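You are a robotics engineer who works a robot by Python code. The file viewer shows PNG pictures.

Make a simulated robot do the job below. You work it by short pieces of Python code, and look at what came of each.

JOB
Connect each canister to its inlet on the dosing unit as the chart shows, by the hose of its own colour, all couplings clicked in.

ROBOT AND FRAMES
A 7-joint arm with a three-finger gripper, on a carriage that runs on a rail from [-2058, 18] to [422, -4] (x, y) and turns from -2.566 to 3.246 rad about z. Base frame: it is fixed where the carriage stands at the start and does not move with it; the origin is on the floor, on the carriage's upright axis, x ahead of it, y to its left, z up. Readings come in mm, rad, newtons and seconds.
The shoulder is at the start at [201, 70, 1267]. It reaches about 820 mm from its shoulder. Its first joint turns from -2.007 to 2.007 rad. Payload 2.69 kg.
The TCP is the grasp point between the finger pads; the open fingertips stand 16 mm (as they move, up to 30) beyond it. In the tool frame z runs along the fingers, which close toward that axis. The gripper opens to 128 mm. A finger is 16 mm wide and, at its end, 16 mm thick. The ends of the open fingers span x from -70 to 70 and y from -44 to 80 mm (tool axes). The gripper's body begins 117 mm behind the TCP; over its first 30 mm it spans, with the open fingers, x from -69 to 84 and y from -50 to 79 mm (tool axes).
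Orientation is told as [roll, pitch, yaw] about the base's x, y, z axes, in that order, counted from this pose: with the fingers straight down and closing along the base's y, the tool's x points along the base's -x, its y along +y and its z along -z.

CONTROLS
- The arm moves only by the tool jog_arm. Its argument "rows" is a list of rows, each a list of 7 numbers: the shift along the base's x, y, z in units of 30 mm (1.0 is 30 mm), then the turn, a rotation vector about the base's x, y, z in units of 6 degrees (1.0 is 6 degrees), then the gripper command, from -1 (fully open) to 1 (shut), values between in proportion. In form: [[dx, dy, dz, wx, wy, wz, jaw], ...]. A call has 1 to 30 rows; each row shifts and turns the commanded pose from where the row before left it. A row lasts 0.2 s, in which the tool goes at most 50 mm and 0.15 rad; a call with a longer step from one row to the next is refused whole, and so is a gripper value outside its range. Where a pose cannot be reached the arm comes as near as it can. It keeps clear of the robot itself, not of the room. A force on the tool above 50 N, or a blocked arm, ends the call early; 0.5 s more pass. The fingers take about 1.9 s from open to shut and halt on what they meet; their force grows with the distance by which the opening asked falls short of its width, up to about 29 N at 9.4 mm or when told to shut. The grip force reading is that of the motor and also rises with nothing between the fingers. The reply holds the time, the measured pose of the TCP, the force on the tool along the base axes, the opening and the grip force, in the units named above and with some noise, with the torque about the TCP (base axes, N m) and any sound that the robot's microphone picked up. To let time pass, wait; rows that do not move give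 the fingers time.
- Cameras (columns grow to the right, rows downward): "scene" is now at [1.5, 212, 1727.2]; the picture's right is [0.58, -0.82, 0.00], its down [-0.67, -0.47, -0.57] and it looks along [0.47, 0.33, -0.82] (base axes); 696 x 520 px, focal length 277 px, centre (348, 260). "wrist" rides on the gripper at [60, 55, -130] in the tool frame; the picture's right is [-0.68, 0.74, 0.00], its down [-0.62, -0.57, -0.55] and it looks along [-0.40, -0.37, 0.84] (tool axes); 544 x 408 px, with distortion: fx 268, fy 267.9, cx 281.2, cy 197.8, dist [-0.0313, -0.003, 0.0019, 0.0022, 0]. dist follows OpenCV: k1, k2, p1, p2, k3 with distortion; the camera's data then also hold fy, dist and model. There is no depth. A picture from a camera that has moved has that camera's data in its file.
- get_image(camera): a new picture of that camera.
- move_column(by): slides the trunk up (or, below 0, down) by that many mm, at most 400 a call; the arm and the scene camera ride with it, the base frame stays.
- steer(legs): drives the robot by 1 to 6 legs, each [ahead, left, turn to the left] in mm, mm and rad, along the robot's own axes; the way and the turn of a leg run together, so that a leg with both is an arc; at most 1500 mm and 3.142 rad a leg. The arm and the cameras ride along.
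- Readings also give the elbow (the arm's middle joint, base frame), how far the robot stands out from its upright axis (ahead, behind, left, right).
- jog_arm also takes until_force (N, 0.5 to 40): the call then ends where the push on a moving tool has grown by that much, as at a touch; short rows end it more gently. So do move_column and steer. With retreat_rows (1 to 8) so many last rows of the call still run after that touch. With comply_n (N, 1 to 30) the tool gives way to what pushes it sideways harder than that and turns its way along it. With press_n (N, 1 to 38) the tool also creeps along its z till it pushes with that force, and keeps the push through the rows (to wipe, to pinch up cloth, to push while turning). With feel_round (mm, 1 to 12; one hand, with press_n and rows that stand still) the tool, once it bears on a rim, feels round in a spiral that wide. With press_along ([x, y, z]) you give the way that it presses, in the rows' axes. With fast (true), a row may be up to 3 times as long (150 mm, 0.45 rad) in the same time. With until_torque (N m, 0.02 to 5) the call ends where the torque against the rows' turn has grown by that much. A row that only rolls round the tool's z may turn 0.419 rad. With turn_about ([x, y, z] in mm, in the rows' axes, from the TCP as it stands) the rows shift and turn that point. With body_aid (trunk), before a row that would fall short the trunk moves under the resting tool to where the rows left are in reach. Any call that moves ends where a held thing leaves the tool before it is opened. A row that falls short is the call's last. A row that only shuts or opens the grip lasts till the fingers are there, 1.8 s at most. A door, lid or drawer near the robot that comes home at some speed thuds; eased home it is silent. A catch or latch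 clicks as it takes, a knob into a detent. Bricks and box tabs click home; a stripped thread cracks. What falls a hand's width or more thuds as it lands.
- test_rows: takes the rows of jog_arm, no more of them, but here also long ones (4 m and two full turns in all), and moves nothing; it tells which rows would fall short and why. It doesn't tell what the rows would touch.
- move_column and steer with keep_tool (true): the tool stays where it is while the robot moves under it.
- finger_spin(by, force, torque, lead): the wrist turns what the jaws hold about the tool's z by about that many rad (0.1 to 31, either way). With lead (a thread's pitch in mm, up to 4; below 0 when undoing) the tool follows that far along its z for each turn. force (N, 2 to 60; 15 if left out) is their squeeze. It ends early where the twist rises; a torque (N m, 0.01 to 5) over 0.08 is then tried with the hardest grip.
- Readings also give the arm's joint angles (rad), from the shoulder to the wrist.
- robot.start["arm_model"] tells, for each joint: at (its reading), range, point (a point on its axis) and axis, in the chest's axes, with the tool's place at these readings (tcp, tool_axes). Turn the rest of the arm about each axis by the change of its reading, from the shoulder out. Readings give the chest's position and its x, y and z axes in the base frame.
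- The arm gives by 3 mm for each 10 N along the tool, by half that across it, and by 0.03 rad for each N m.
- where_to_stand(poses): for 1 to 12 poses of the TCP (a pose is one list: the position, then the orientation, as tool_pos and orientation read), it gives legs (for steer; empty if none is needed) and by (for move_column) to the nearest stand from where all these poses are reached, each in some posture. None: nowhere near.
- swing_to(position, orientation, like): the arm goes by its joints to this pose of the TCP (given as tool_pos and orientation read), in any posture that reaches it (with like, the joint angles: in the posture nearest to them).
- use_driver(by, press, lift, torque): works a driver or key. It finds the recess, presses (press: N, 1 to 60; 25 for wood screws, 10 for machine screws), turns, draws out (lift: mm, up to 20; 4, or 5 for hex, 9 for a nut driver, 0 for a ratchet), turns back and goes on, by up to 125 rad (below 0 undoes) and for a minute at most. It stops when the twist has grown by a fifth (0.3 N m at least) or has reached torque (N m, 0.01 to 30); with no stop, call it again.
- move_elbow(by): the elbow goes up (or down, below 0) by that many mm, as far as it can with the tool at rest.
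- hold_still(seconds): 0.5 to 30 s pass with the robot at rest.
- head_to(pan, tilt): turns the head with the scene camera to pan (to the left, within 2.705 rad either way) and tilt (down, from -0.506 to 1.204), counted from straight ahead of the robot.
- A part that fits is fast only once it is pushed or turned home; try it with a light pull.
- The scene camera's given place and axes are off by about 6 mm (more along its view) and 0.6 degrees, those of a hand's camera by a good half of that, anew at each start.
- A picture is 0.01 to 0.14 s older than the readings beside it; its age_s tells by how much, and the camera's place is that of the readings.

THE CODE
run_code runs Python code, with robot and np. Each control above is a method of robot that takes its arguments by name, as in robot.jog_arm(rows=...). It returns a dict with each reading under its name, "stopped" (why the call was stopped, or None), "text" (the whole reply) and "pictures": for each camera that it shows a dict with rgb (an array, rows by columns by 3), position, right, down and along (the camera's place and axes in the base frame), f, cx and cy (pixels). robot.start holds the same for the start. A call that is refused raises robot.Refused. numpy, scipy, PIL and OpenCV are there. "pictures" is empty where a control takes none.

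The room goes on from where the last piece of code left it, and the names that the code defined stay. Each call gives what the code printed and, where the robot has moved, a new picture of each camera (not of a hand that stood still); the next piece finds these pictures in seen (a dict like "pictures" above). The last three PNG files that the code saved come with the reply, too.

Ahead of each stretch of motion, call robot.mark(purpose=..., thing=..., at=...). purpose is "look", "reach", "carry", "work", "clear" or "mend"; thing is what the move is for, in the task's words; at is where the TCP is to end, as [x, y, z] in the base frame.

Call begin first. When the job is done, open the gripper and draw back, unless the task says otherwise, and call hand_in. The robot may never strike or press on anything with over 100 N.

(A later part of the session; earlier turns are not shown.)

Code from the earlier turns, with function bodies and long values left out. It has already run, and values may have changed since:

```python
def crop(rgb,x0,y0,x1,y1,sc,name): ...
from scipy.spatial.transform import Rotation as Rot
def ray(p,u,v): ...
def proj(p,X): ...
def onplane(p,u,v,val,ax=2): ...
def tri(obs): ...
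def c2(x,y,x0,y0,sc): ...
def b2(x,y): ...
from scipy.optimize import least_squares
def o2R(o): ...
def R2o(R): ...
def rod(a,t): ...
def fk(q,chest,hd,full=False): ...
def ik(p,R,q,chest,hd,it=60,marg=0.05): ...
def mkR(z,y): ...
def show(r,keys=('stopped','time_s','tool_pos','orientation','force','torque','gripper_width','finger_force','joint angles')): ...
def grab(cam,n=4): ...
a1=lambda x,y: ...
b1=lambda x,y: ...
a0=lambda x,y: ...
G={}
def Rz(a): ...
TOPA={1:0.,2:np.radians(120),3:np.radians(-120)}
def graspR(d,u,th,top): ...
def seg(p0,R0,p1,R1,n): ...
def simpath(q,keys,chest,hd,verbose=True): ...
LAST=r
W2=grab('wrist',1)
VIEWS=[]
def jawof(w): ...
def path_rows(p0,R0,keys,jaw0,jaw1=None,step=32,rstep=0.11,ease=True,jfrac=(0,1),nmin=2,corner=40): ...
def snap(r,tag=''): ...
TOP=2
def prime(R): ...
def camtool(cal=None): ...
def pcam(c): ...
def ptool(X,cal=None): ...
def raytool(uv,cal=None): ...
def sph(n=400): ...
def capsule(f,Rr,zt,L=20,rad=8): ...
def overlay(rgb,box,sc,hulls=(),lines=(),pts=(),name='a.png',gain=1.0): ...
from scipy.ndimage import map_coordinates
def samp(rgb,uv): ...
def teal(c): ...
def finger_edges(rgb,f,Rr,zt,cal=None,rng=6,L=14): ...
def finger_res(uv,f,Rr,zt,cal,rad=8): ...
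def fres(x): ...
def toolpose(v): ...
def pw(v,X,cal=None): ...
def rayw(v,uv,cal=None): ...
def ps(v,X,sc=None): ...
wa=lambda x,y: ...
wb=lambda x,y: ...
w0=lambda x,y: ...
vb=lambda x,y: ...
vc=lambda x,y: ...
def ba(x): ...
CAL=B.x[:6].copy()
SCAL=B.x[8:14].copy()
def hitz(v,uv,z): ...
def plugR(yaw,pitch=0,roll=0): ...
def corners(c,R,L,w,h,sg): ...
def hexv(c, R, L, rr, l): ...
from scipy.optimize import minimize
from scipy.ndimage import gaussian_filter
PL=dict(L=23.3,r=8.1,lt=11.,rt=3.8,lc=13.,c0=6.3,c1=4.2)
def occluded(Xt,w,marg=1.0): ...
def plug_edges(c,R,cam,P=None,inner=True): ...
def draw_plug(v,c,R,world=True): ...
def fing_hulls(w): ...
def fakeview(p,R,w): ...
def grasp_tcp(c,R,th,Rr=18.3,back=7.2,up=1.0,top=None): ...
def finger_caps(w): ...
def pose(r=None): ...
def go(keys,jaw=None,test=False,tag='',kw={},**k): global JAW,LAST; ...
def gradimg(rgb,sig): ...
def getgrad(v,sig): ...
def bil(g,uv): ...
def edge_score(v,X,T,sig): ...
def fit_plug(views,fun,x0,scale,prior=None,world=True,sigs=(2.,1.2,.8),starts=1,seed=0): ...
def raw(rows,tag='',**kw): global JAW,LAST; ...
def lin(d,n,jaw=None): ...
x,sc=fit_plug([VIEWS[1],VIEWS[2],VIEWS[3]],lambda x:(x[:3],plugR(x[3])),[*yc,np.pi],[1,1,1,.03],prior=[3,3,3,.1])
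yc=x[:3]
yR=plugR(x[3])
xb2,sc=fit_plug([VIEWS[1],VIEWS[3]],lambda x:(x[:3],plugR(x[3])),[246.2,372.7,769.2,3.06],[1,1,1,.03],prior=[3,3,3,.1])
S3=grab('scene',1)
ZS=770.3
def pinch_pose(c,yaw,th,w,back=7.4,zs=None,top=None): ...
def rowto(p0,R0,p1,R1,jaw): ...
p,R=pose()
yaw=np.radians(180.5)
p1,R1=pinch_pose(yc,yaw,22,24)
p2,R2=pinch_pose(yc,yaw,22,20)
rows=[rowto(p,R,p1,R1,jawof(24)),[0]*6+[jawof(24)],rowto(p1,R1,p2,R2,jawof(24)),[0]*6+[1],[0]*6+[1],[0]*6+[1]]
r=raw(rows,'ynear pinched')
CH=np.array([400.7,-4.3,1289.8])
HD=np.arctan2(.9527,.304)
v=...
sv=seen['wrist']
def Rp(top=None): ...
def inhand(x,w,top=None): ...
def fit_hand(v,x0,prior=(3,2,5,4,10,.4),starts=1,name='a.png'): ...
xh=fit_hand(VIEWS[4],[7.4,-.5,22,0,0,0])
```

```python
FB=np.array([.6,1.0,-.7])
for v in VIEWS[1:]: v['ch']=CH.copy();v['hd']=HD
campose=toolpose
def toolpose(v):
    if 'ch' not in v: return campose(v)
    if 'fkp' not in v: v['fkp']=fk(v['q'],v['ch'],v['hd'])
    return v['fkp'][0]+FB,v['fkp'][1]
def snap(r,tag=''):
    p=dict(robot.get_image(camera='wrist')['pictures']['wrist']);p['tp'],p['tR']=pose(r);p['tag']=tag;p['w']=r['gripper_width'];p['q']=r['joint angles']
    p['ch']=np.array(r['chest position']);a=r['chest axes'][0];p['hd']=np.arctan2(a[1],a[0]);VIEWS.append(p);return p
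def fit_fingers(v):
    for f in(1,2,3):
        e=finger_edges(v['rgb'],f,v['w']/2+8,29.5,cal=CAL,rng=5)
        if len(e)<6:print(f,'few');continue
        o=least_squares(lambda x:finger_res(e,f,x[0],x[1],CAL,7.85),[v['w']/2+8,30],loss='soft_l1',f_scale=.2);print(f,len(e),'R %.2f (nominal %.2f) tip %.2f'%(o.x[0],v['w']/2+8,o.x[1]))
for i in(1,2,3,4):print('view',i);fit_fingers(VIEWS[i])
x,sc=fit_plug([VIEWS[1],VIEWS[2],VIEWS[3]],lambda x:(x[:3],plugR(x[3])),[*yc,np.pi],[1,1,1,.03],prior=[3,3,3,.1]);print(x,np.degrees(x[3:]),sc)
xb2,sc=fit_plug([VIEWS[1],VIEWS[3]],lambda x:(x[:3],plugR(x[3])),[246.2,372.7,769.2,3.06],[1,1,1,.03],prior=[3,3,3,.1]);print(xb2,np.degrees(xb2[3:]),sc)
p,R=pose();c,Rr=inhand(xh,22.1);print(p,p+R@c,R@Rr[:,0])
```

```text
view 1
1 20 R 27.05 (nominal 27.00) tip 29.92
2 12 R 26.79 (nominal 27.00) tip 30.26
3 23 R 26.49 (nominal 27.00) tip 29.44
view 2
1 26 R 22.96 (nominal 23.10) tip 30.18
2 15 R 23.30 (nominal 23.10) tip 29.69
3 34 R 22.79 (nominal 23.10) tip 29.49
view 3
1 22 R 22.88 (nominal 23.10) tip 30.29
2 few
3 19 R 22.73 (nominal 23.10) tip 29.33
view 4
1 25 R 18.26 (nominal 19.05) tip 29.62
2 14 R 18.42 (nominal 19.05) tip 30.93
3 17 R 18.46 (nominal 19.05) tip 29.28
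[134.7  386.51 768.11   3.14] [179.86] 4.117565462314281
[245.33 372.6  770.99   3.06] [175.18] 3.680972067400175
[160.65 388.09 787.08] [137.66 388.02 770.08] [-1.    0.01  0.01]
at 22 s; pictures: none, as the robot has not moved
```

```python
def inhand(x,w,top=None):
    P_=Rp(top);th=np.radians(x[2]);d=np.array([0,np.sin(th),np.cos(th)]);u=np.array([0,np.cos(th),-np.sin(th)])
    R=np.stack([d,np.cross(u,d),u],1)@Rz(np.radians(x[3]));q=np.array([x[5],-(w/2+7.35)/2,21.9])+u*x[1]
    return P_@(q+R[:,0]*x[0]),P_@R@rod([1.,0,0],np.radians(x[4]))
def fit_hand(v,x0,prior=(3,2,5,4,10,.4),starts=1,name='a.png'):
    x,sc=fit_plug([v],lambda x:inhand(x,v['w']),x0,[1,.7,2,2,4,.3],prior=np.array(prior,float),world=False,starts=starts,sigs=(1.5,1.,.7))
    c,R=inhand(x,v['w']);print('hand fit back,h,theta,yaw,roll,lat',x,'score %.2f'%sc,'tip(tool)',c+R[:,0]*(PL['L']/2+PL['lt']))
    if name:overlay(v['rgb'],(250,128,325,203),12,[],draw_plug(v,c,R,False),name=name,gain=1.3)
    return x
xh=fit_hand(VIEWS[4],[6.5,-.3,22,0,0,0],name=None)
robot.mark(purpose='carry',thing='yellow hose, left plug to the yellow canister',at=[600,588,975])
p,R=pose()
r=go([(p+[8,6,55],rod([0,1.,0],np.radians(-6))@R)],step=16,tag='ynear lifted')
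xh2=fit_hand(VIEWS[-1],xh)
```

```text
hand fit back,h,theta,yaw,roll,lat [ 6.03 -0.27 22.3  -0.79  6.76  0.01] score 4.03 tip(tool) [ 1.68 -0.51 49.23]
stopped=None | time_s=24.1 | tool_pos=[168.0, 392.7, 842.2] | orientation=[-0.753, 0.87, -0.884] | force=[-0.2, 0.0, 0.4] | torque=[0.01, -0.02, 0.01] | gripper_width=22.1 | finger_force=27.1 | joint angles=[-0.855, 0.911, 1.756, 1.775, 1.119, 1.152, -0.23]
   >> ["joints allow a turn about the tool's z of: [3.316, -3.316]"]
   view 5 err [ 0.49 -1.14 -0.95] [-0.03 -0.1  -0.31] read-cam [-1.14 -0.25  1.06]
hand fit back,h,theta,yaw,roll,lat [ 5.78  0.1  23.25 -0.43  7.47 -0.13] score 3.72 tip(tool) [ 2.26 -0.91 48.67]
at 24 s; pictures: scene, wrist, a.png
```

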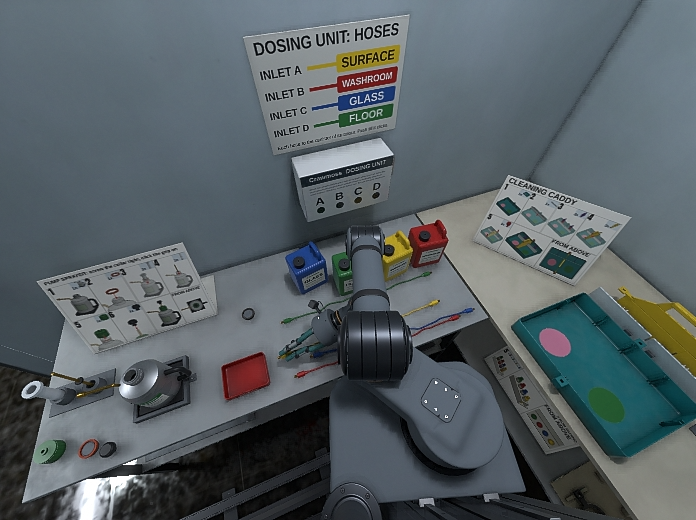

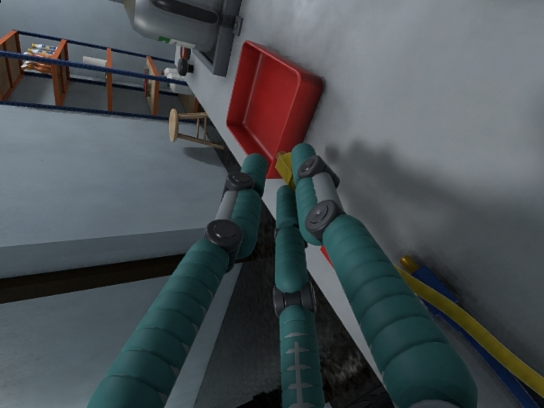

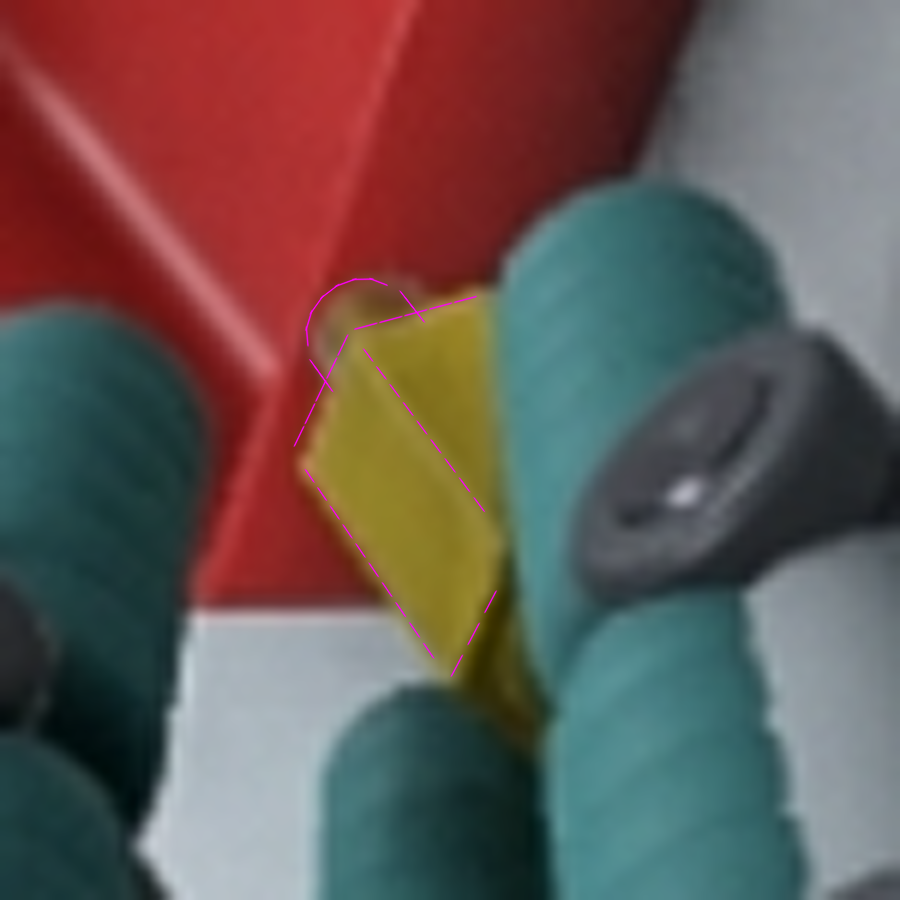

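```python
def aim(xh,w,tip,d,u,top=None):
    c,R=inhand([xh[0],xh[1],xh[2],xh[3],0,xh[5]],w,top);t=c+R[:,0]*(PL['L']/2+PL['lt'])
    d=np.array(d,float);d/=np.linalg.norm(d);u=np.array(u,float);u-=d*(u@d);u/=np.linalg.norm(u)
    Rt=np.stack([d,np.cross(u,d),u],1)@R.T
    return np.array(tip,float)-Rt@t,Rt
CAPZ=938.
CAP={k:np.r_[G[k+'cap'][:2],CAPZ] for k in'bgyr'}
def uvec(deg): return np.array([np.cos(np.radians(deg)),np.sin(np.radians(deg)),0])
def slerp(Ra,Rb,t): return Rot.from_rotvec(Rot.from_matrix(Rb@Ra.T).as_rotvec()*t).as_matrix()@Ra
p,R=pose()
for ud in(150,180,210,240,270):
    pt,Rt=aim(xh2,22.1,CAP['y']+[0,0,45],[0,0,-1],uvec(ud))
    keys=[(np.array([260,420,930.]),slerp(R,Rt,.3)),(np.array([560,480,1030.]),slerp(R,Rt,.85)),(pt,Rt)]
    print(ud,pt);simpath(np.array(LAST['joint angles']),[('k',a,b) for a,b in keys],CH+FB,HD)
    go(keys,test=True,step=30)
```

```text
150 [ 588.81  596.23 1028.67]
  k          [-0.88  0.95  1.1   2.3   1.39  0.69  0.06] err 0.000 rot 27 trav 2.4
  k          [-0.17  0.11  0.61  2.13 -0.5   0.61  2.44] err 0.000 rot 49 trav 7.6
  k          [-0.22  0.04  0.96  1.38 -0.77  1.19  2.44] err 0.000 rot 13 trav 2.2
21 rows; every row is in reach
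180 [ 586.53  587.74 1028.67]
  k          [-0.89  0.96  1.09  2.27  1.33  0.68 -0.02] err 0.000 rot 26 trav 2.2
  k          [-0.29  0.28  0.55  2.28 -0.69  0.36  2.27] err 0.000 rot 47 trav 7.6
  k          [-0.35  0.21  0.8   1.78 -0.91  0.73  2.35] err 0.000 rot 13 trav 1.6
21 rows; every row is in reach
210 [ 588.81  579.24 1028.67]
  k          [-0.9   0.97  1.09  2.24  1.24  0.68 -0.11] err 0.000 rot 27 trav 2.0
  k          [-0.58  0.8   0.54  2.31 -0.56  0.15  1.59] err 0.000 rot 49 trav 7.4
  k          [-0.89  1.01  0.78  1.83 -0.97  0.35  1.86] err 0.000 rot 13 trav 2.1
21 rows; every row is in reach
240 [ 595.03  573.02 1028.67]
  k          [-0.9   0.97  1.11  2.2   1.14  0.71 -0.2 ] err 0.000 rot 30 trav 1.8
  k          [-0.64  1.02  0.55  2.29  0.73  0.16 -0.29] err 0.000 rot 56 trav 2.7
  k          [-0.78  1.06  0.71  2.01  0.79  0.03 -0.34] err 0.000 rot 15 trav 0.9
21 rows; every row is in reach
270 [ 603.53  570.75 1028.67]
  k          [-0.88  0.96  1.14  2.15  1.02  0.76 -0.28] err 0.000 rot 35 trav 1.6
  k          [-0.68  1.18  0.61  2.17  0.64  0.42 -0.88] err 0.000 rot 65 trav 2.6
  k          [-0.79  1.24  0.77  1.86  0.83  0.39 -1.2 ] err 0.000 rot 18 trav 1.2
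22 rows; every row is in reach
at 24 s; pictures: scene, wrist
```

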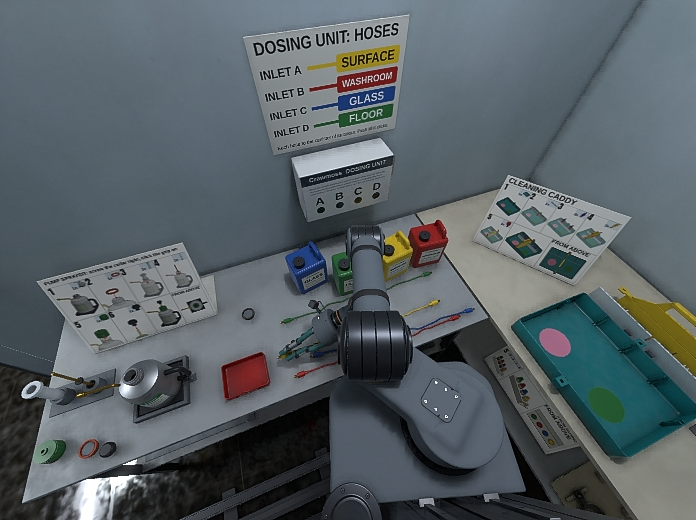

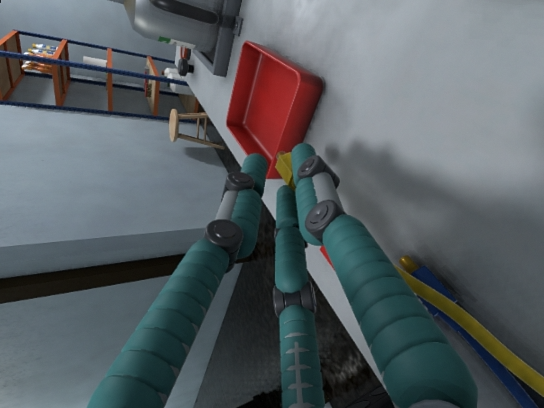

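```python
p,R=pose();UC=uvec(178)
pt,Rt=aim(xh2,22.1,CAP['y']+[0,0,42],[0,0,-1],UC)
keys=[(np.array([260,420,930.]),slerp(R,Rt,.3)),(np.array([555,480,1025.]),slerp(R,Rt,.88)),(pt,Rt)]
r=go(keys,step=26,tag='ycap 42',corner=70)
xh3=fit_hand(VIEWS[-1],xh2)
v=VIEWS[-1];overlay(v['rgb'],(200,70,370,230),6,[],draw_plug(v,*inhand(xh3,v['w']),False),pts=pw(v,CAP['y']),name='b.png',gain=1.3)
```

```text
stopped=None | time_s=29.4 | tool_pos=[587.4, 589.5, 1026.8] | orientation=[0.196, -0.35, -0.585] | force=[0.0, 0.1, -0.7] | torque=[0.01, 0.02, -0.01] | gripper_width=22.1 | finger_force=27.3 | joint angles=[-0.33, 0.178, 0.817, 1.745, -0.888, 0.764, 2.335]
   >> ["joints allow a turn about the tool's z of: [0.698, -5.411]"]
   view 6 err [0.01 1.99 0.94] [-0.25  0.26  0.36] read-cam [ 0.85 -0.82  0.18]
hand fit back,h,theta,yaw,roll,lat [ 6.55 -0.6  23.15 -0.12 -0.52  0.02] score 5.35 tip(tool) [ 1.77 -0.97 49.68]
at 29 s; pictures: scene, wrist, a.png, b.png
```

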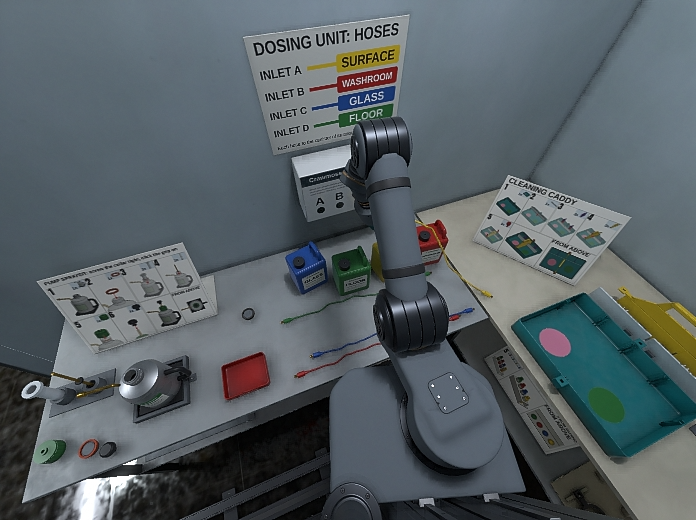

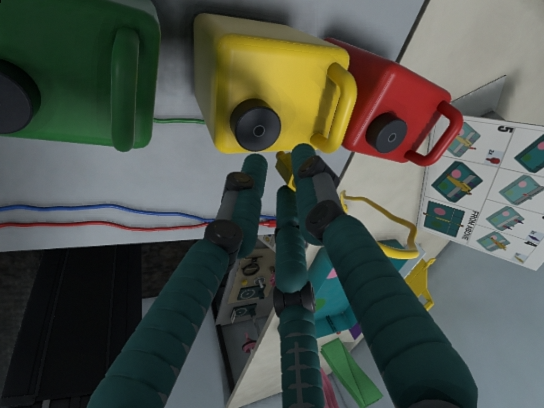

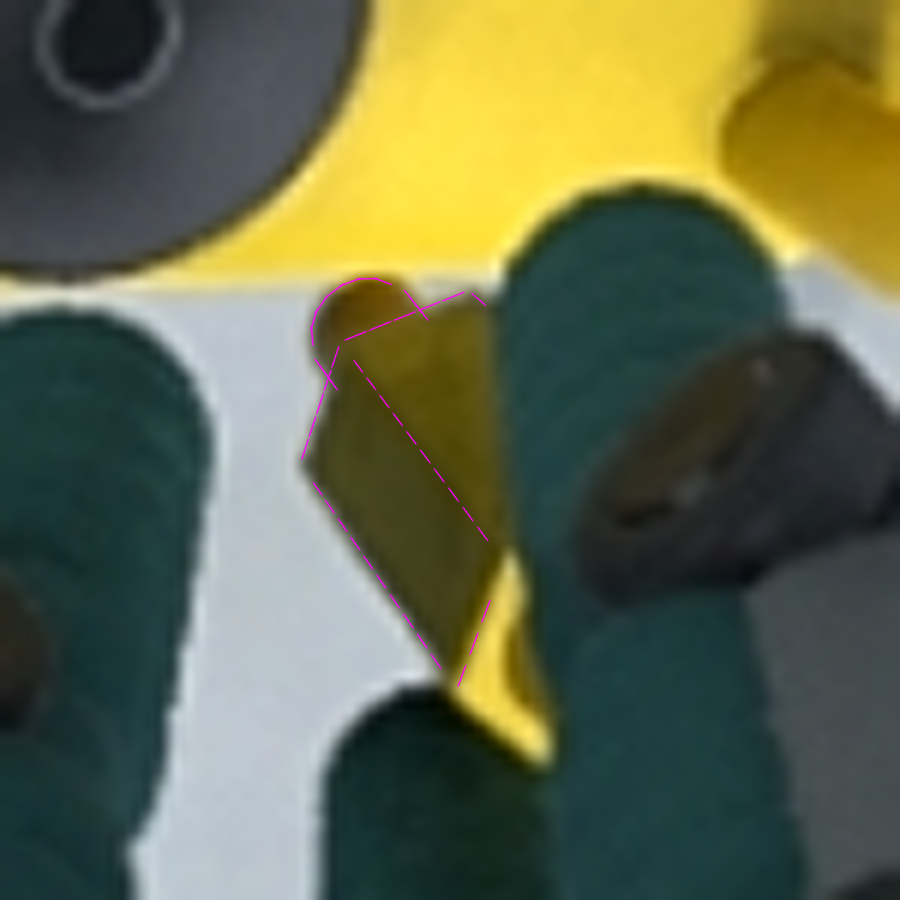

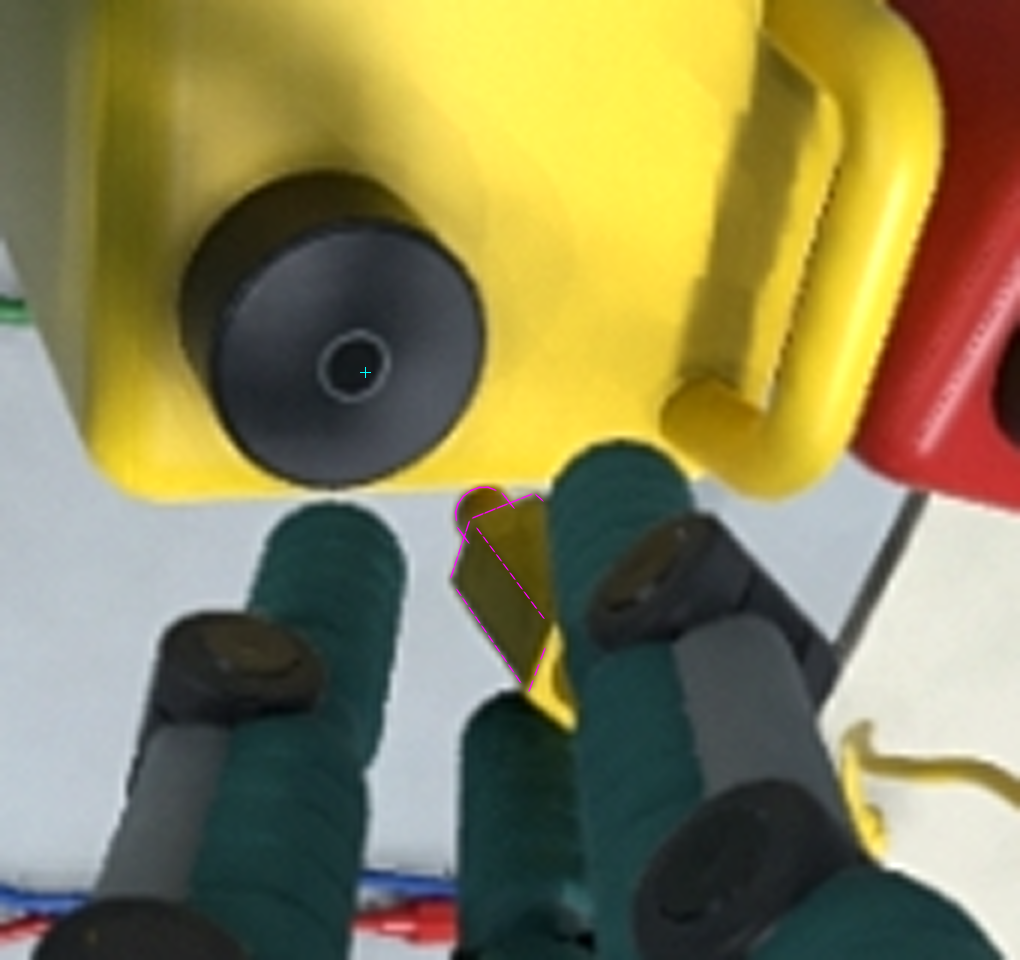

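```python
S4=grab('scene',1);crop(S4['rgb'],395,195,525,335,7,'a.png')
v=VIEWS[-1];crop(v['rgb'],320,170,450,280,8,'b.png')
def circ(c,n,r,m=48):
    n=np.array(n,float);a=np.cross(n,[1,0,0]);a/=np.linalg.norm(a);b=np.cross(n,a);t=np.linspace(0,2*np.pi,m,endpoint=False)
    return c+r*(np.outer(np.cos(t),a)+np.outer(np.sin(t),b)),np.outer(-np.sin(t),a)+np.outer(np.cos(t),b)
def gray(v,sig):
    v.setdefault('g',{})
    if ('y',sig) not in v['g']: v['g'][('y',sig)]=gaussian_filter(np.sqrt(v['rgb'].astype(float).mean(2)+8)*16,sig)
    return v['g'][('y',sig)]
def ring_fit(v,c0,n,r0=4.6,plane=2,xh=None,span=3.5,fixr=False):
    """bright ring round a socket; returns pixel of centre, point on the plane, radius"""
    p,R=toolpose(v);g=gray(v,.6);ax=[i for i in range(3) if i!=plane]
    def vis(X):
        Xt=(X-p)@R;m=~occluded(Xt,v['w'],1.)
        if xh is not None:
            c,Rh=inhand(xh,v['w']);cam=camtool()[0];D=Xt-cam;D/=np.linalg.norm(D,axis=1)[:,None]
            for s_,rad in[(PL['L']/2+PL['lt']-2,4.3),(PL['L']/2+4,4.3),(PL['L']/2-3,9),(0,9),(-10,9)]:
                q=c+Rh[:,0]*s_-cam;m&=np.linalg.norm(q-D*(D@q)[:,None],axis=1)>rad
        return m
    def sc(x,m):
        c=np.array(c0,float);c[ax]+=x[:2];r=r0 if fixr else x[2];val=[]
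        for dr in(0,-1.2,1.2):
            uv=pw(v,circ(c,n,r+dr)[0][m]);val.append(map_coordinates(g,[uv[:,1],uv[:,0]],order=1))
        return -np.mean(np.clip(val[0]-np.maximum(val[1],val[2]),-5,25)+.3*np.clip(val[0]-val[1],-5,25))
    m=vis(circ(np.array(c0,float),n,r0)[0])
    best=min(([a,b,r0] for a in np.arange(-span,span+.01,.5) for b in np.arange(-span,span+.01,.5)),key=lambda x:sc(np.array(x),m))
    c=np.array(c0,float);c[ax]+=best[:2];m=vis(circ(c,n,r0)[0])
    o=minimize(sc,best,args=(m,),method='Nelder-Mead',options=dict(initial_simplex=np.vstack([best,best+np.eye(3)*.3]),xatol=.01))
    c=np.array(c0,float);c[ax]+=o.x[:2];print('ring',c,'r %.2f score %.1f vis %.2f'%(o.x[2],-o.fun,m.mean()))
    return pw(v,c)[0],c,o.x[2]
uv6,c6,rr=ring_fit(v,CAP['y'],[0,0,1])
def triw(obs):
    A=np.zeros((3,3));b=np.zeros(3);L=[]
    for v,uv in obs:
        o,d=rayw(v,uv);d=d[0];M=np.eye(3)-np.outer(d,d);L.append((o,M));w=1/np.linalg.norm(o-obs[0][0]['tp'])**2 if False else 1;A+=M*w;b+=M@o*w
    X=np.linalg.solve(A,b);return X,[round(float(np.linalg.norm(M@(X-o))),2) for o,M in L]
print(triw([(v,uv6),(W2,wa(515,598))]))
print(triw([(v,(393.5,137.5)),(W2,wa(409,783))]))
```

```text
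ring [601.68 588.44 938.  ] r 5.04 score 18.1 vis 1.00
(array([603.15, 587.59, 936.27]), [0.65, 0.65])
(array([762.41, 598.94, 935.79]), [0.97, 0.97])
at 33 s; pictures: a.png, b.png
```

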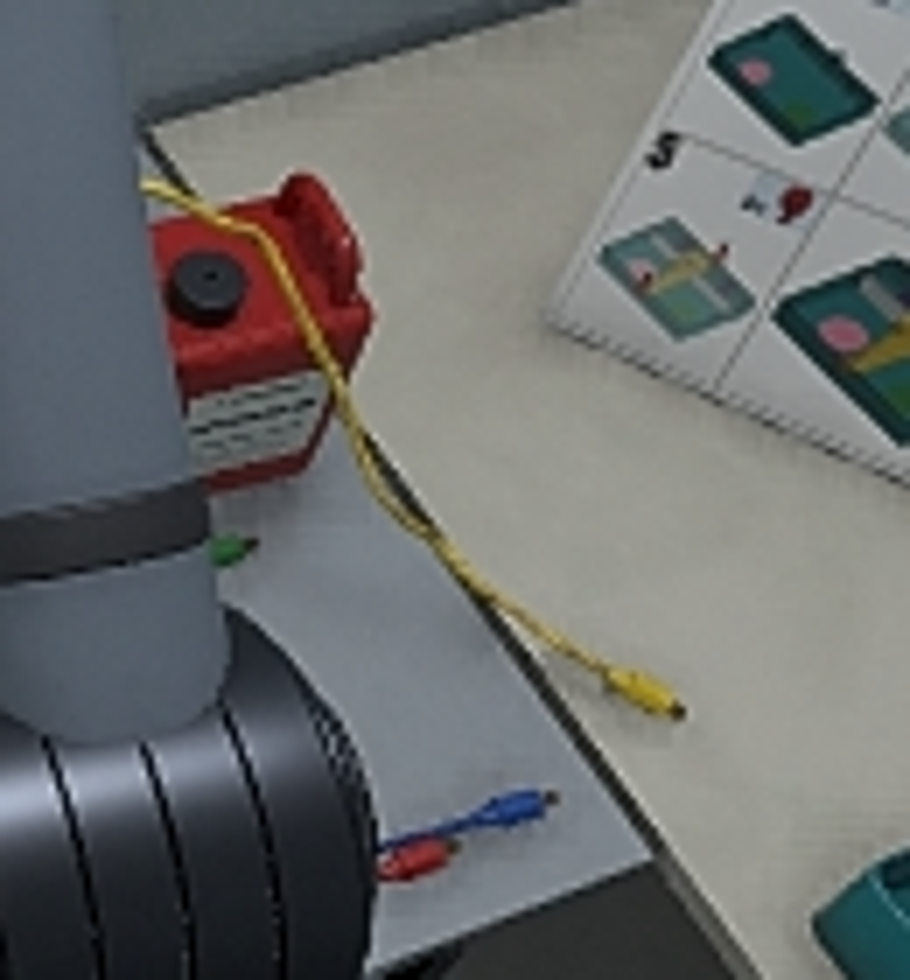

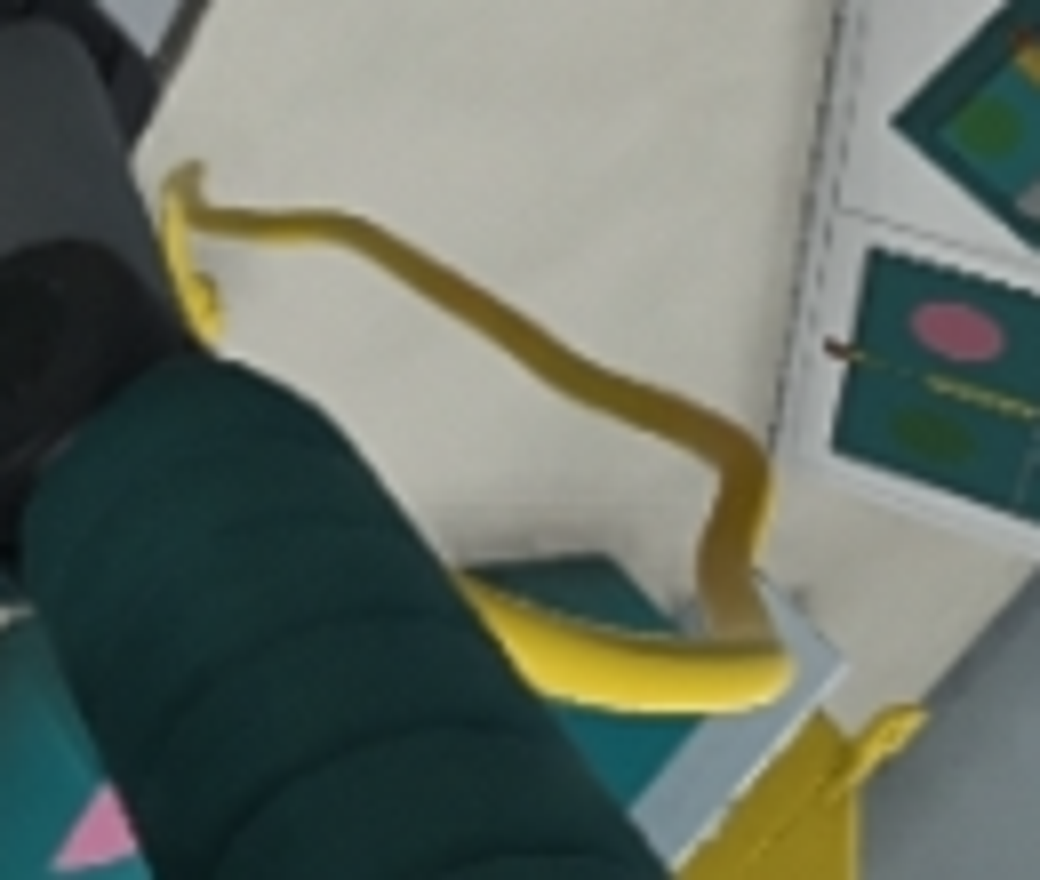

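```python
CAPZ=936.3
def hitp(v,uv,val,ax=2):
    c,d=rayw(v,uv);d=d[0];return c+d*(val-c[ax])/d[ax]
SY=hitp(VIEWS[6],uv6,CAPZ);print(SY)
def tipw(xh,v=None):
    v=v or VIEWS[-1];p,R=toolpose(v);c,Rh=inhand(xh,v['w']);return p+R@(c+Rh[:,0]*(PL['L']/2+PL['lt'])),R@Rh[:,0]
pt,Rt=aim(xh3,22.1,SY+[0,0,12],[0,0,-1],UC)
r=go([(pt,Rt)],step=10,tag='ycap 12')
v=VIEWS[-1];xh4=fit_hand(v,xh3,name=None);print(tipw(xh4))
uv7,c7,rr=ring_fit(v,SY,[0,0,1],r0=5.,xh=xh4,fixr=True,span=2.5)
overlay(v['rgb'],(240,115,325,195),11,[],draw_plug(v,*inhand(xh4,v['w']),False)+[pw(v,circ(c7,[0,0,1],5.)[0])],pts=pw(v,SY),name='a.png',gain=1.4)
```

```text
[602.42 587.74 936.3 ]
stopped=None | time_s=34.0 | tool_pos=[584.9, 587.7, 994.4] | orientation=[0.208, -0.348, -0.598] | force=[0.4, -0.1, -0.1] | torque=[-0.01, 0.01, 0.01] | gripper_width=22.1 | finger_force=27.9 | joint angles=[-0.347, 0.197, 0.895, 1.756, -0.955, 0.681, 2.475]
   >> ["joints allow a turn about the tool's z of: [0.524, -5.411]"]
   view 7 err [-0.13 -0.28 -0.  ] [-0.05  0.08 -0.11] read-cam [ 0.27 -0.43 -0.37]
hand fit back,h,theta,yaw,roll,lat [ 6.72 -0.59 23.42  0.3  -0.65 -0.09] score 4.23 tip(tool) [ 1.9  -1.17 49.77]
(array([602.07, 587.28, 948.11]), array([-0.01, -0.01, -1.  ]))
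ring [602.73 586.9  936.3 ] r 4.99 score 17.8 vis 0.85
at 34 s; pictures: scene, wrist, a.png
```

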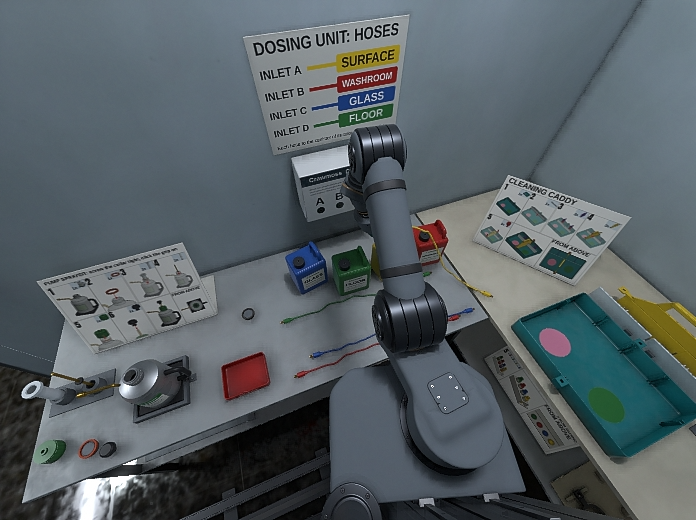

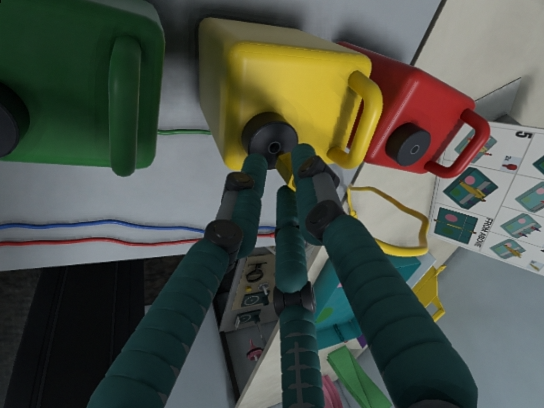

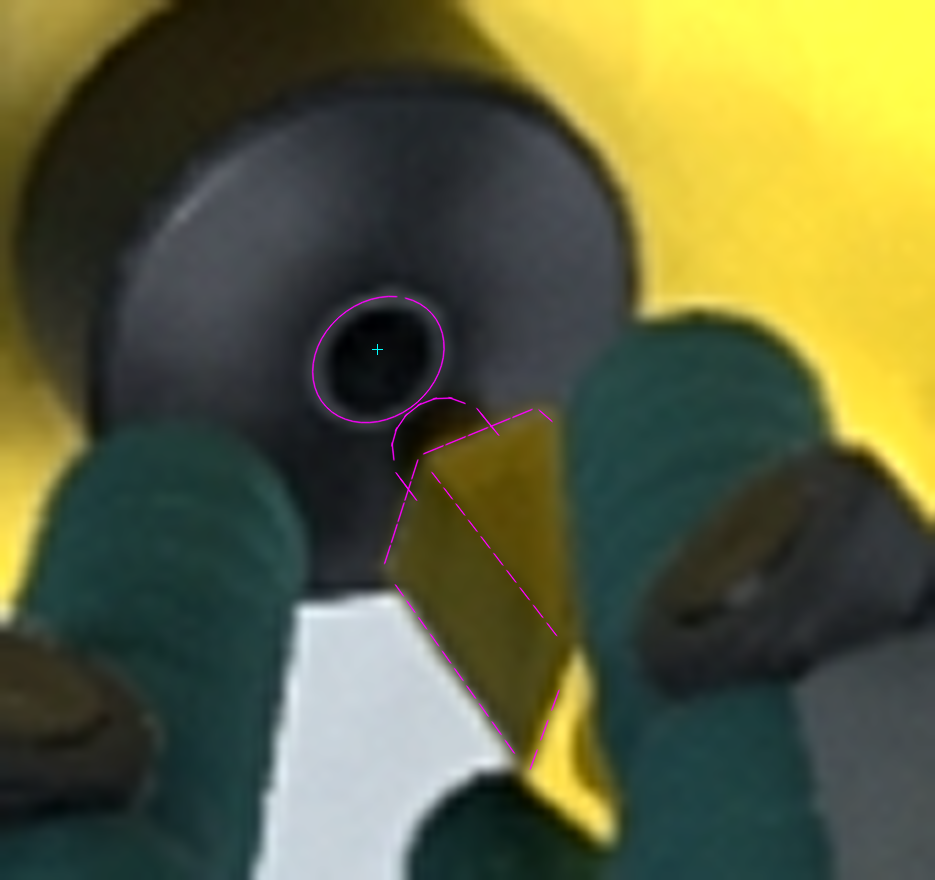

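```python
robot.mark(purpose='work',thing='yellow hose coupling into the yellow canister',at=[585,588,971])
t0,_=tipw(xh4)
rows=lin([.6,-.3,-9],3)+lin([0,0,-16],14)
r=raw(rows,'ycap in',until_force=6)
v=VIEWS[-1];xh5=fit_hand(v,xh4,name=None);print(tipw(xh4),tipw(xh5))
overlay(v['rgb'],(240,115,325,195),11,[],draw_plug(v,*inhand(xh4,v['w']),False)+[pw(v,circ(c7,[0,0,1],5.)[0])],name='a.png',gain=1.5)
```

```text
stopped=stopped in row 6: the force on the tool changed by as much as was asked; the commanded pose now lies on the row's line, as far along as the tool got | time_s=35.7 | tool_pos=[586.1, 587.3, 986.4] | orientation=[0.213, -0.35, -0.6] | force=[0.0, -0.2, -0.4] | torque=[0.04, 0.03, 0.01] | gripper_width=22.1 | finger_force=27.6 | joint angles=[-0.353, 0.206, 0.922, 1.756, -0.988, 0.66, 2.524]
   >> ["joints allow a turn about the tool's z of: [0.524, -5.585]", "stopped in row 6: the force on the tool changed by as much as was asked; the commanded pose now lies on the row's line, as far along as the tool got"]
   view 8 pose [585.75 586.65 984.75]
hand fit back,h,theta,yaw,roll,lat [ 6.53 -0.41 23.98 -0.14 -0.22 -0.12] score 4.09 tip(tool) [ 2.34 -1.13 49.41]
(array([603.4 , 585.84, 938.17]), array([-0.  , -0.01, -1.  ])) (array([602.94, 586.12, 938.36]), array([-0.01,  0.  , -1.  ]))
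at 36 s; pictures: scene, wrist, a.png
```

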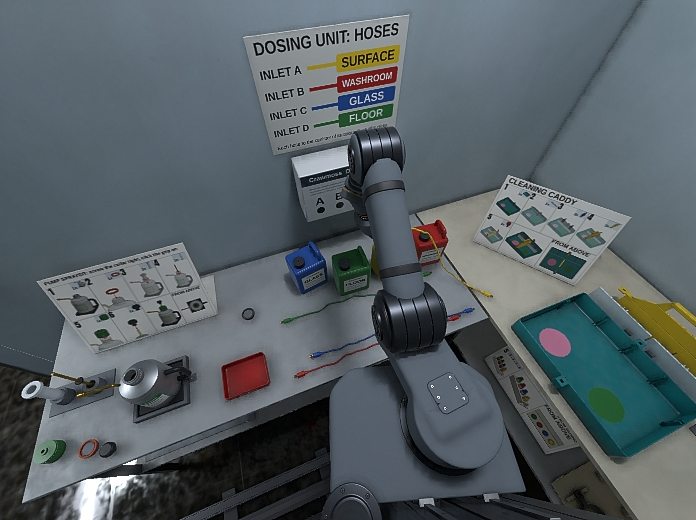

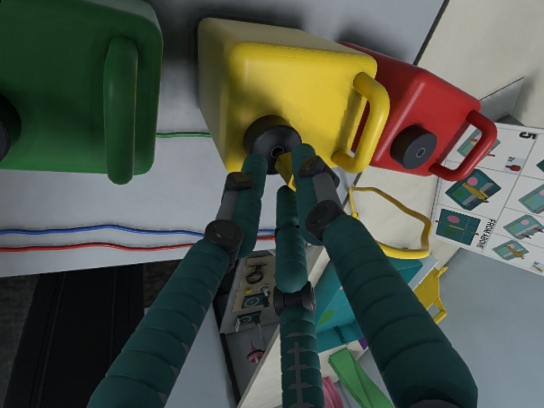

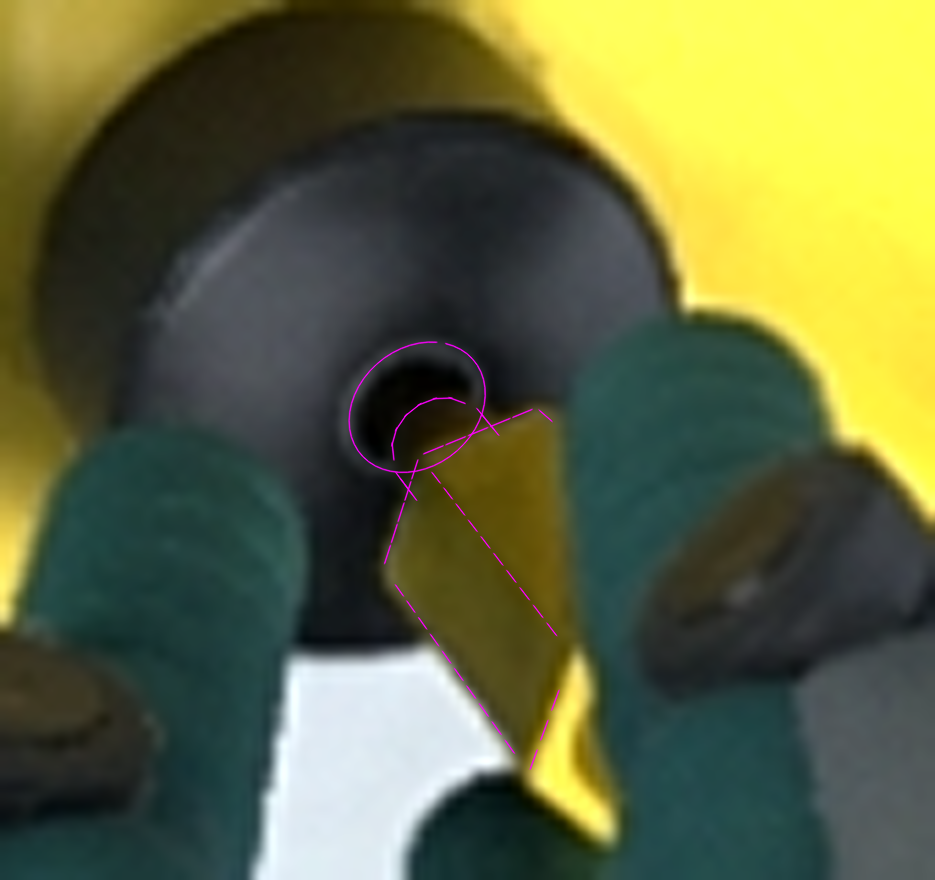

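```python
v=VIEWS[-1];t1=(tipw(xh4)[0]+tipw(xh5)[0])/2;CAPZ=t1[2]-.3
uv8,c8,rr=ring_fit(v,hitp(VIEWS[7],uv7,CAPZ),[0,0,1],r0=5.,xh=xh4,fixr=True,span=2)
print(hitp(VIEWS[6],uv6,CAPZ),hitp(VIEWS[7],uv7,CAPZ),c8,t1)
d=c8-t1;d[2]=0;print(d)
rows=lin(d+[0,0,.6],1)+lin([0,0,0],1)+lin([0,0,-14],14)
r=raw(rows,'ycap in2',until_force=7)
v=VIEWS[-1];xh6=fit_hand(v,xh5,name=None);print(tipw(xh4),tipw(xh6))
overlay(v['rgb'],(240,115,325,195),11,[],draw_plug(v,*inhand(xh4,v['w']),False)+[pw(v,circ(c8,[0,0,1],5.)[0])],name='a.png',gain=1.5)
```

```text
ring [601.46 587.42 937.96] r 5.07 score 14.9 vis 0.69
[601.69 588.43 937.96] [601.85 587.69 937.96] [601.46 587.42 937.96] [603.17 585.98 938.26]
[-1.71  1.44  0.  ]
stopped=stopped in row 14: the force on the tool changed by as much as was asked; the commanded pose now lies on the row's line, as far along as the tool got | time_s=39.1 | tool_pos=[585.2, 588.7, 978.4] | orientation=[0.213, -0.35, -0.6] | force=[0.1, -0.1, 0.1] | torque=[0.01, -0.02, 0.05] | gripper_width=22.1 | finger_force=27.4 | joint angles=[-0.356, 0.206, 0.944, 1.742, -0.997, 0.654, 2.539]
   >> ["joints allow a turn about the tool's z of: [1.571, -5.585]", "stopped in row 14: the force on the tool changed by as much as was asked; the commanded pose now lies on the row's line, as far along as the tool got"]
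   view 9 pose [584.61 588.77 978.23]
hand fit back,h,theta,yaw,roll,lat [ 6.11 -0.13 24.93 -1.29 -1.02 -0.16] score 3.58 tip(tool) [ 3.11 -0.85 48.71]
(array([602.3 , 588.02, 931.66]), array([-0.  , -0.01, -1.  ])) (array([601.09, 588.95, 932.28]), array([-0.03,  0.02, -1.  ]))
at 39 s; pictures: scene, wrist, a.png
```

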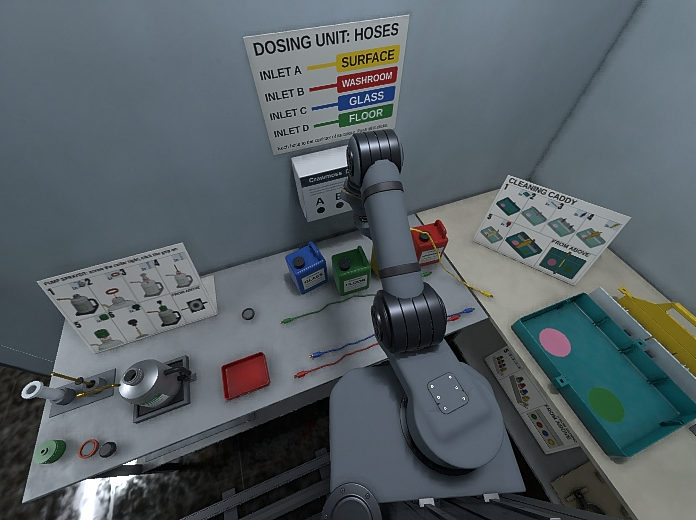

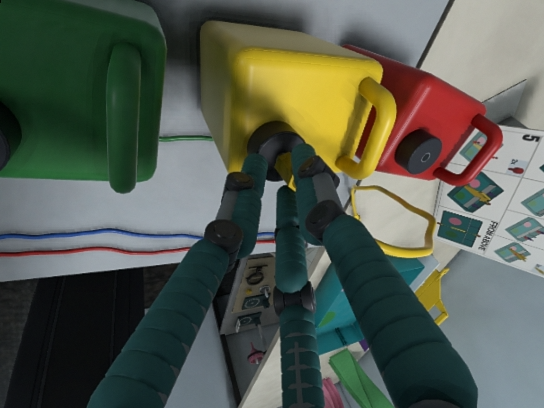

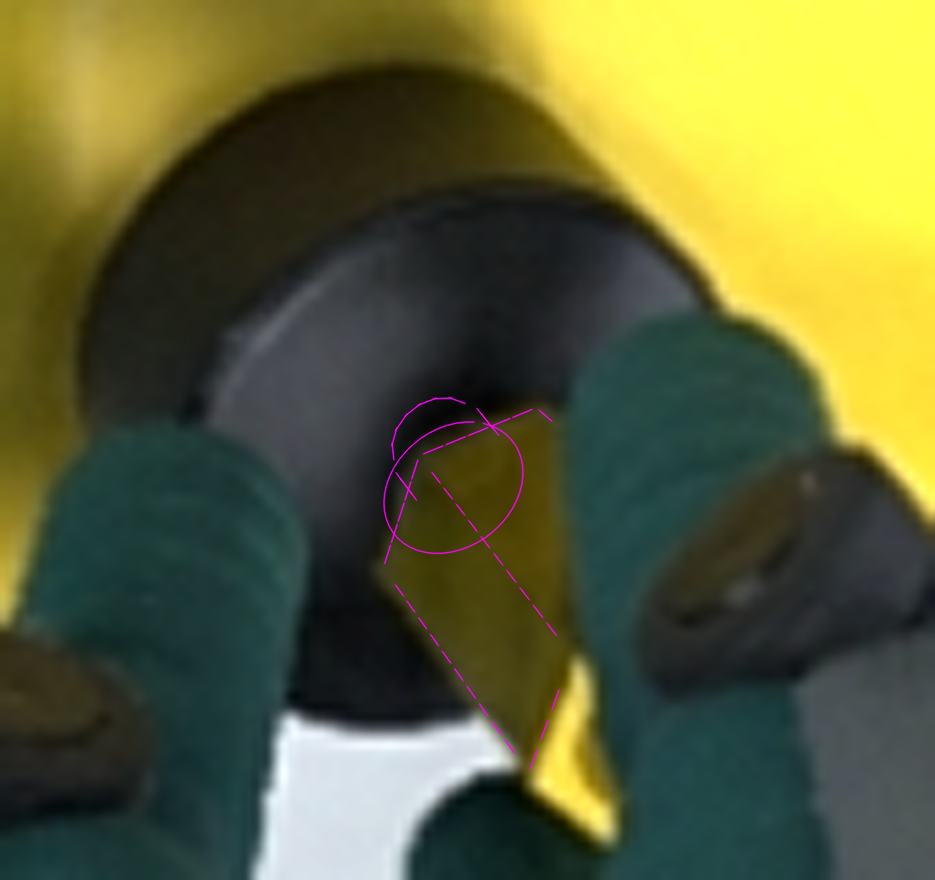

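```python
r=raw(lin([0,0,-15],13),'ycap push',until_force=24)
v=VIEWS[-1];xh7=fit_hand(v,xh6,name=None);print(tipw(xh4),tipw(xh7))
overlay(v['rgb'],(240,115,325,195),11,[],draw_plug(v,*inhand(xh4,v['w']),False)+[pw(v,circ(c8,[0,0,1],5.)[0])],name='a.png',gain=1.5)
```

```text
stopped=None | time_s=42.0 | tool_pos=[584.4, 587.7, 971.7] | orientation=[0.229, -0.361, -0.604] | force=[-1.1, -1.1, 22.4] | torque=[-0.03, -0.44, 0.01] | gripper_width=22.1 | finger_force=27.8 | joint angles=[-0.368, 0.209, 0.974, 1.73, -1.044, 0.651, 2.597]
   >> ["joints allow a turn about the tool's z of: [1.571, -5.585]", 'heard: snap']
   view 10 pose [582.11 588.7  969.69]
hand fit back,h,theta,yaw,roll,lat [  2.41   1.05  22.55   2.45 -47.97   0.06] score 3.29 tip(tool) [ 0.86 -1.84 45.31]
(array([600.58, 588.15, 923.43]), array([ 0.02, -0.  , -1.  ])) (array([599.22, 587.08, 927.72]), array([ 0.03, -0.04, -1.  ]))
at 42 s; pictures: scene, wrist, a.png
```

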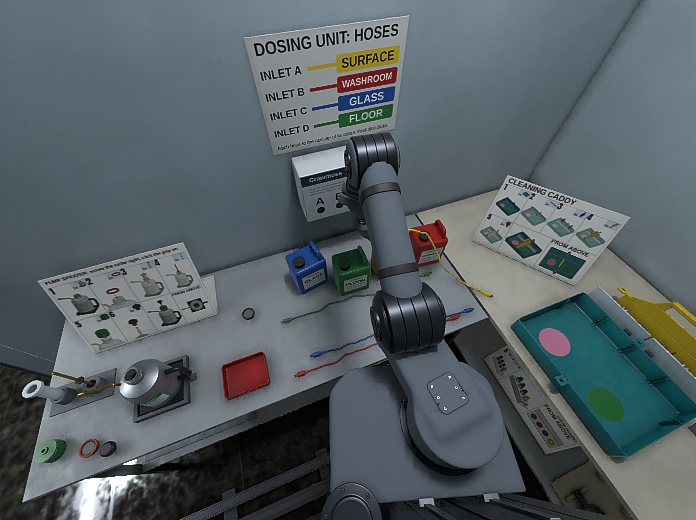

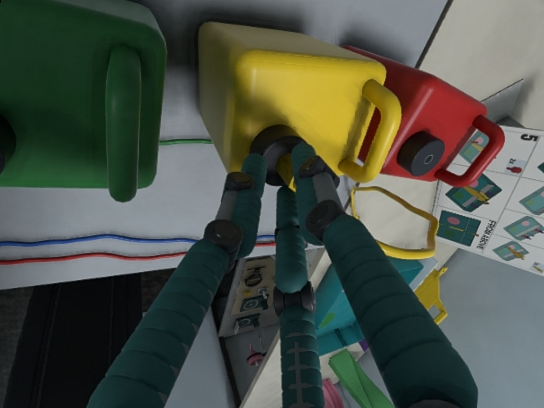

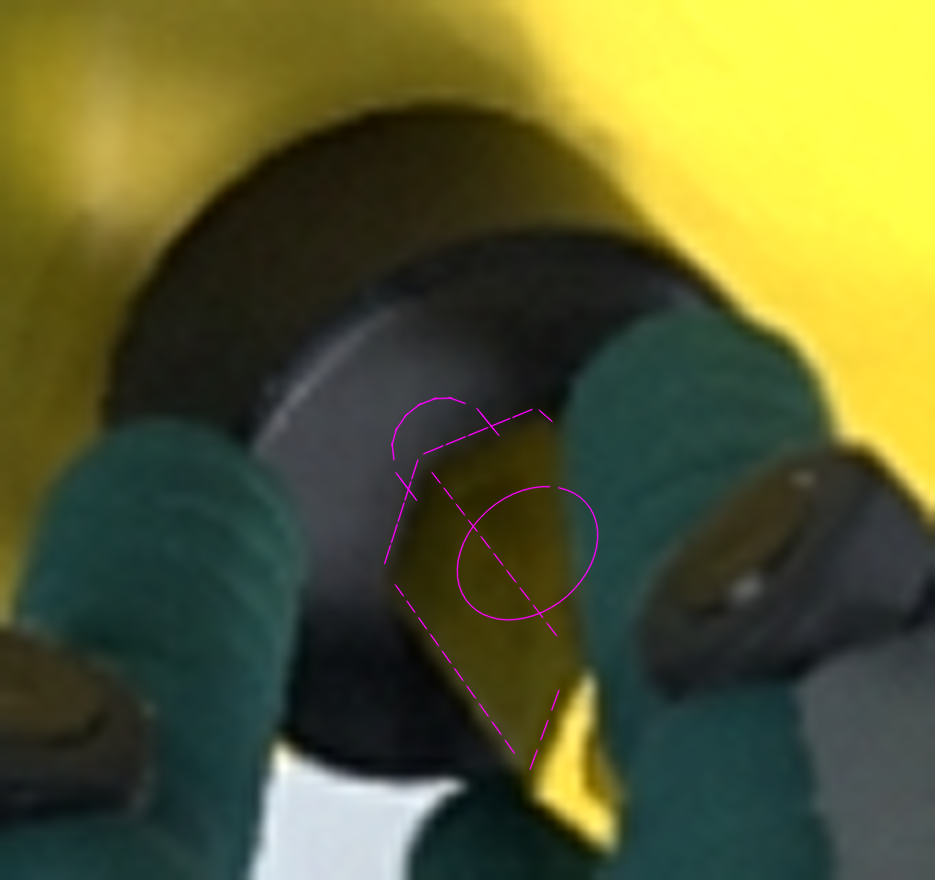

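```python
r=raw(lin([0,0,7.8],3)+lin([0,0,0],2),'ycap pull')
v=VIEWS[-1]
overlay(v['rgb'],(240,115,325,195),9,[],draw_plug(v,*inhand(xh4,v['w']),False)+[pw(v,circ(c8,[0,0,1],5.)[0])],name='a.png',gain=1.5)
S5=grab('scene',1)
def rays(v,uv):
    R=np.stack([v['right'],v['down'],v['along']],1);o=v['position']+R@SCAL[:3];d=R@Rot.from_rotvec(SCAL[3:]).as_matrix()@np.array([(uv[0]-v['cx'])/v['f'],(uv[1]-v['cy'])/v['f'],1]);return o,d/np.linalg.norm(d)
def hits(v,uv,val,ax=2):
    o,d=rays(v,uv);return o+d*(val-o[ax])/d[ax]
crop(S5['rgb'],440,255,520,335,12,'b.png')
```

```text
stopped=None | time_s=43.1 | tool_pos=[584.8, 587.8, 971.8] | orientation=[0.219, -0.353, -0.602] | force=[-1.6, 0.5, 6.8] | torque=[0.0, -0.16, 0.02] | gripper_width=22.1 | finger_force=27.4 | joint angles=[-0.363, 0.209, 0.965, 1.737, -1.021, 0.646, 2.576]
   >> ['mean force: [-1.24, 0.73, 6.92]', "joints allow a turn about the tool's z of: [1.571, -5.585]"]
   view 11 pose [583.82 587.88 970.06]
at 43 s; pictures: scene, wrist, a.png, b.png
```

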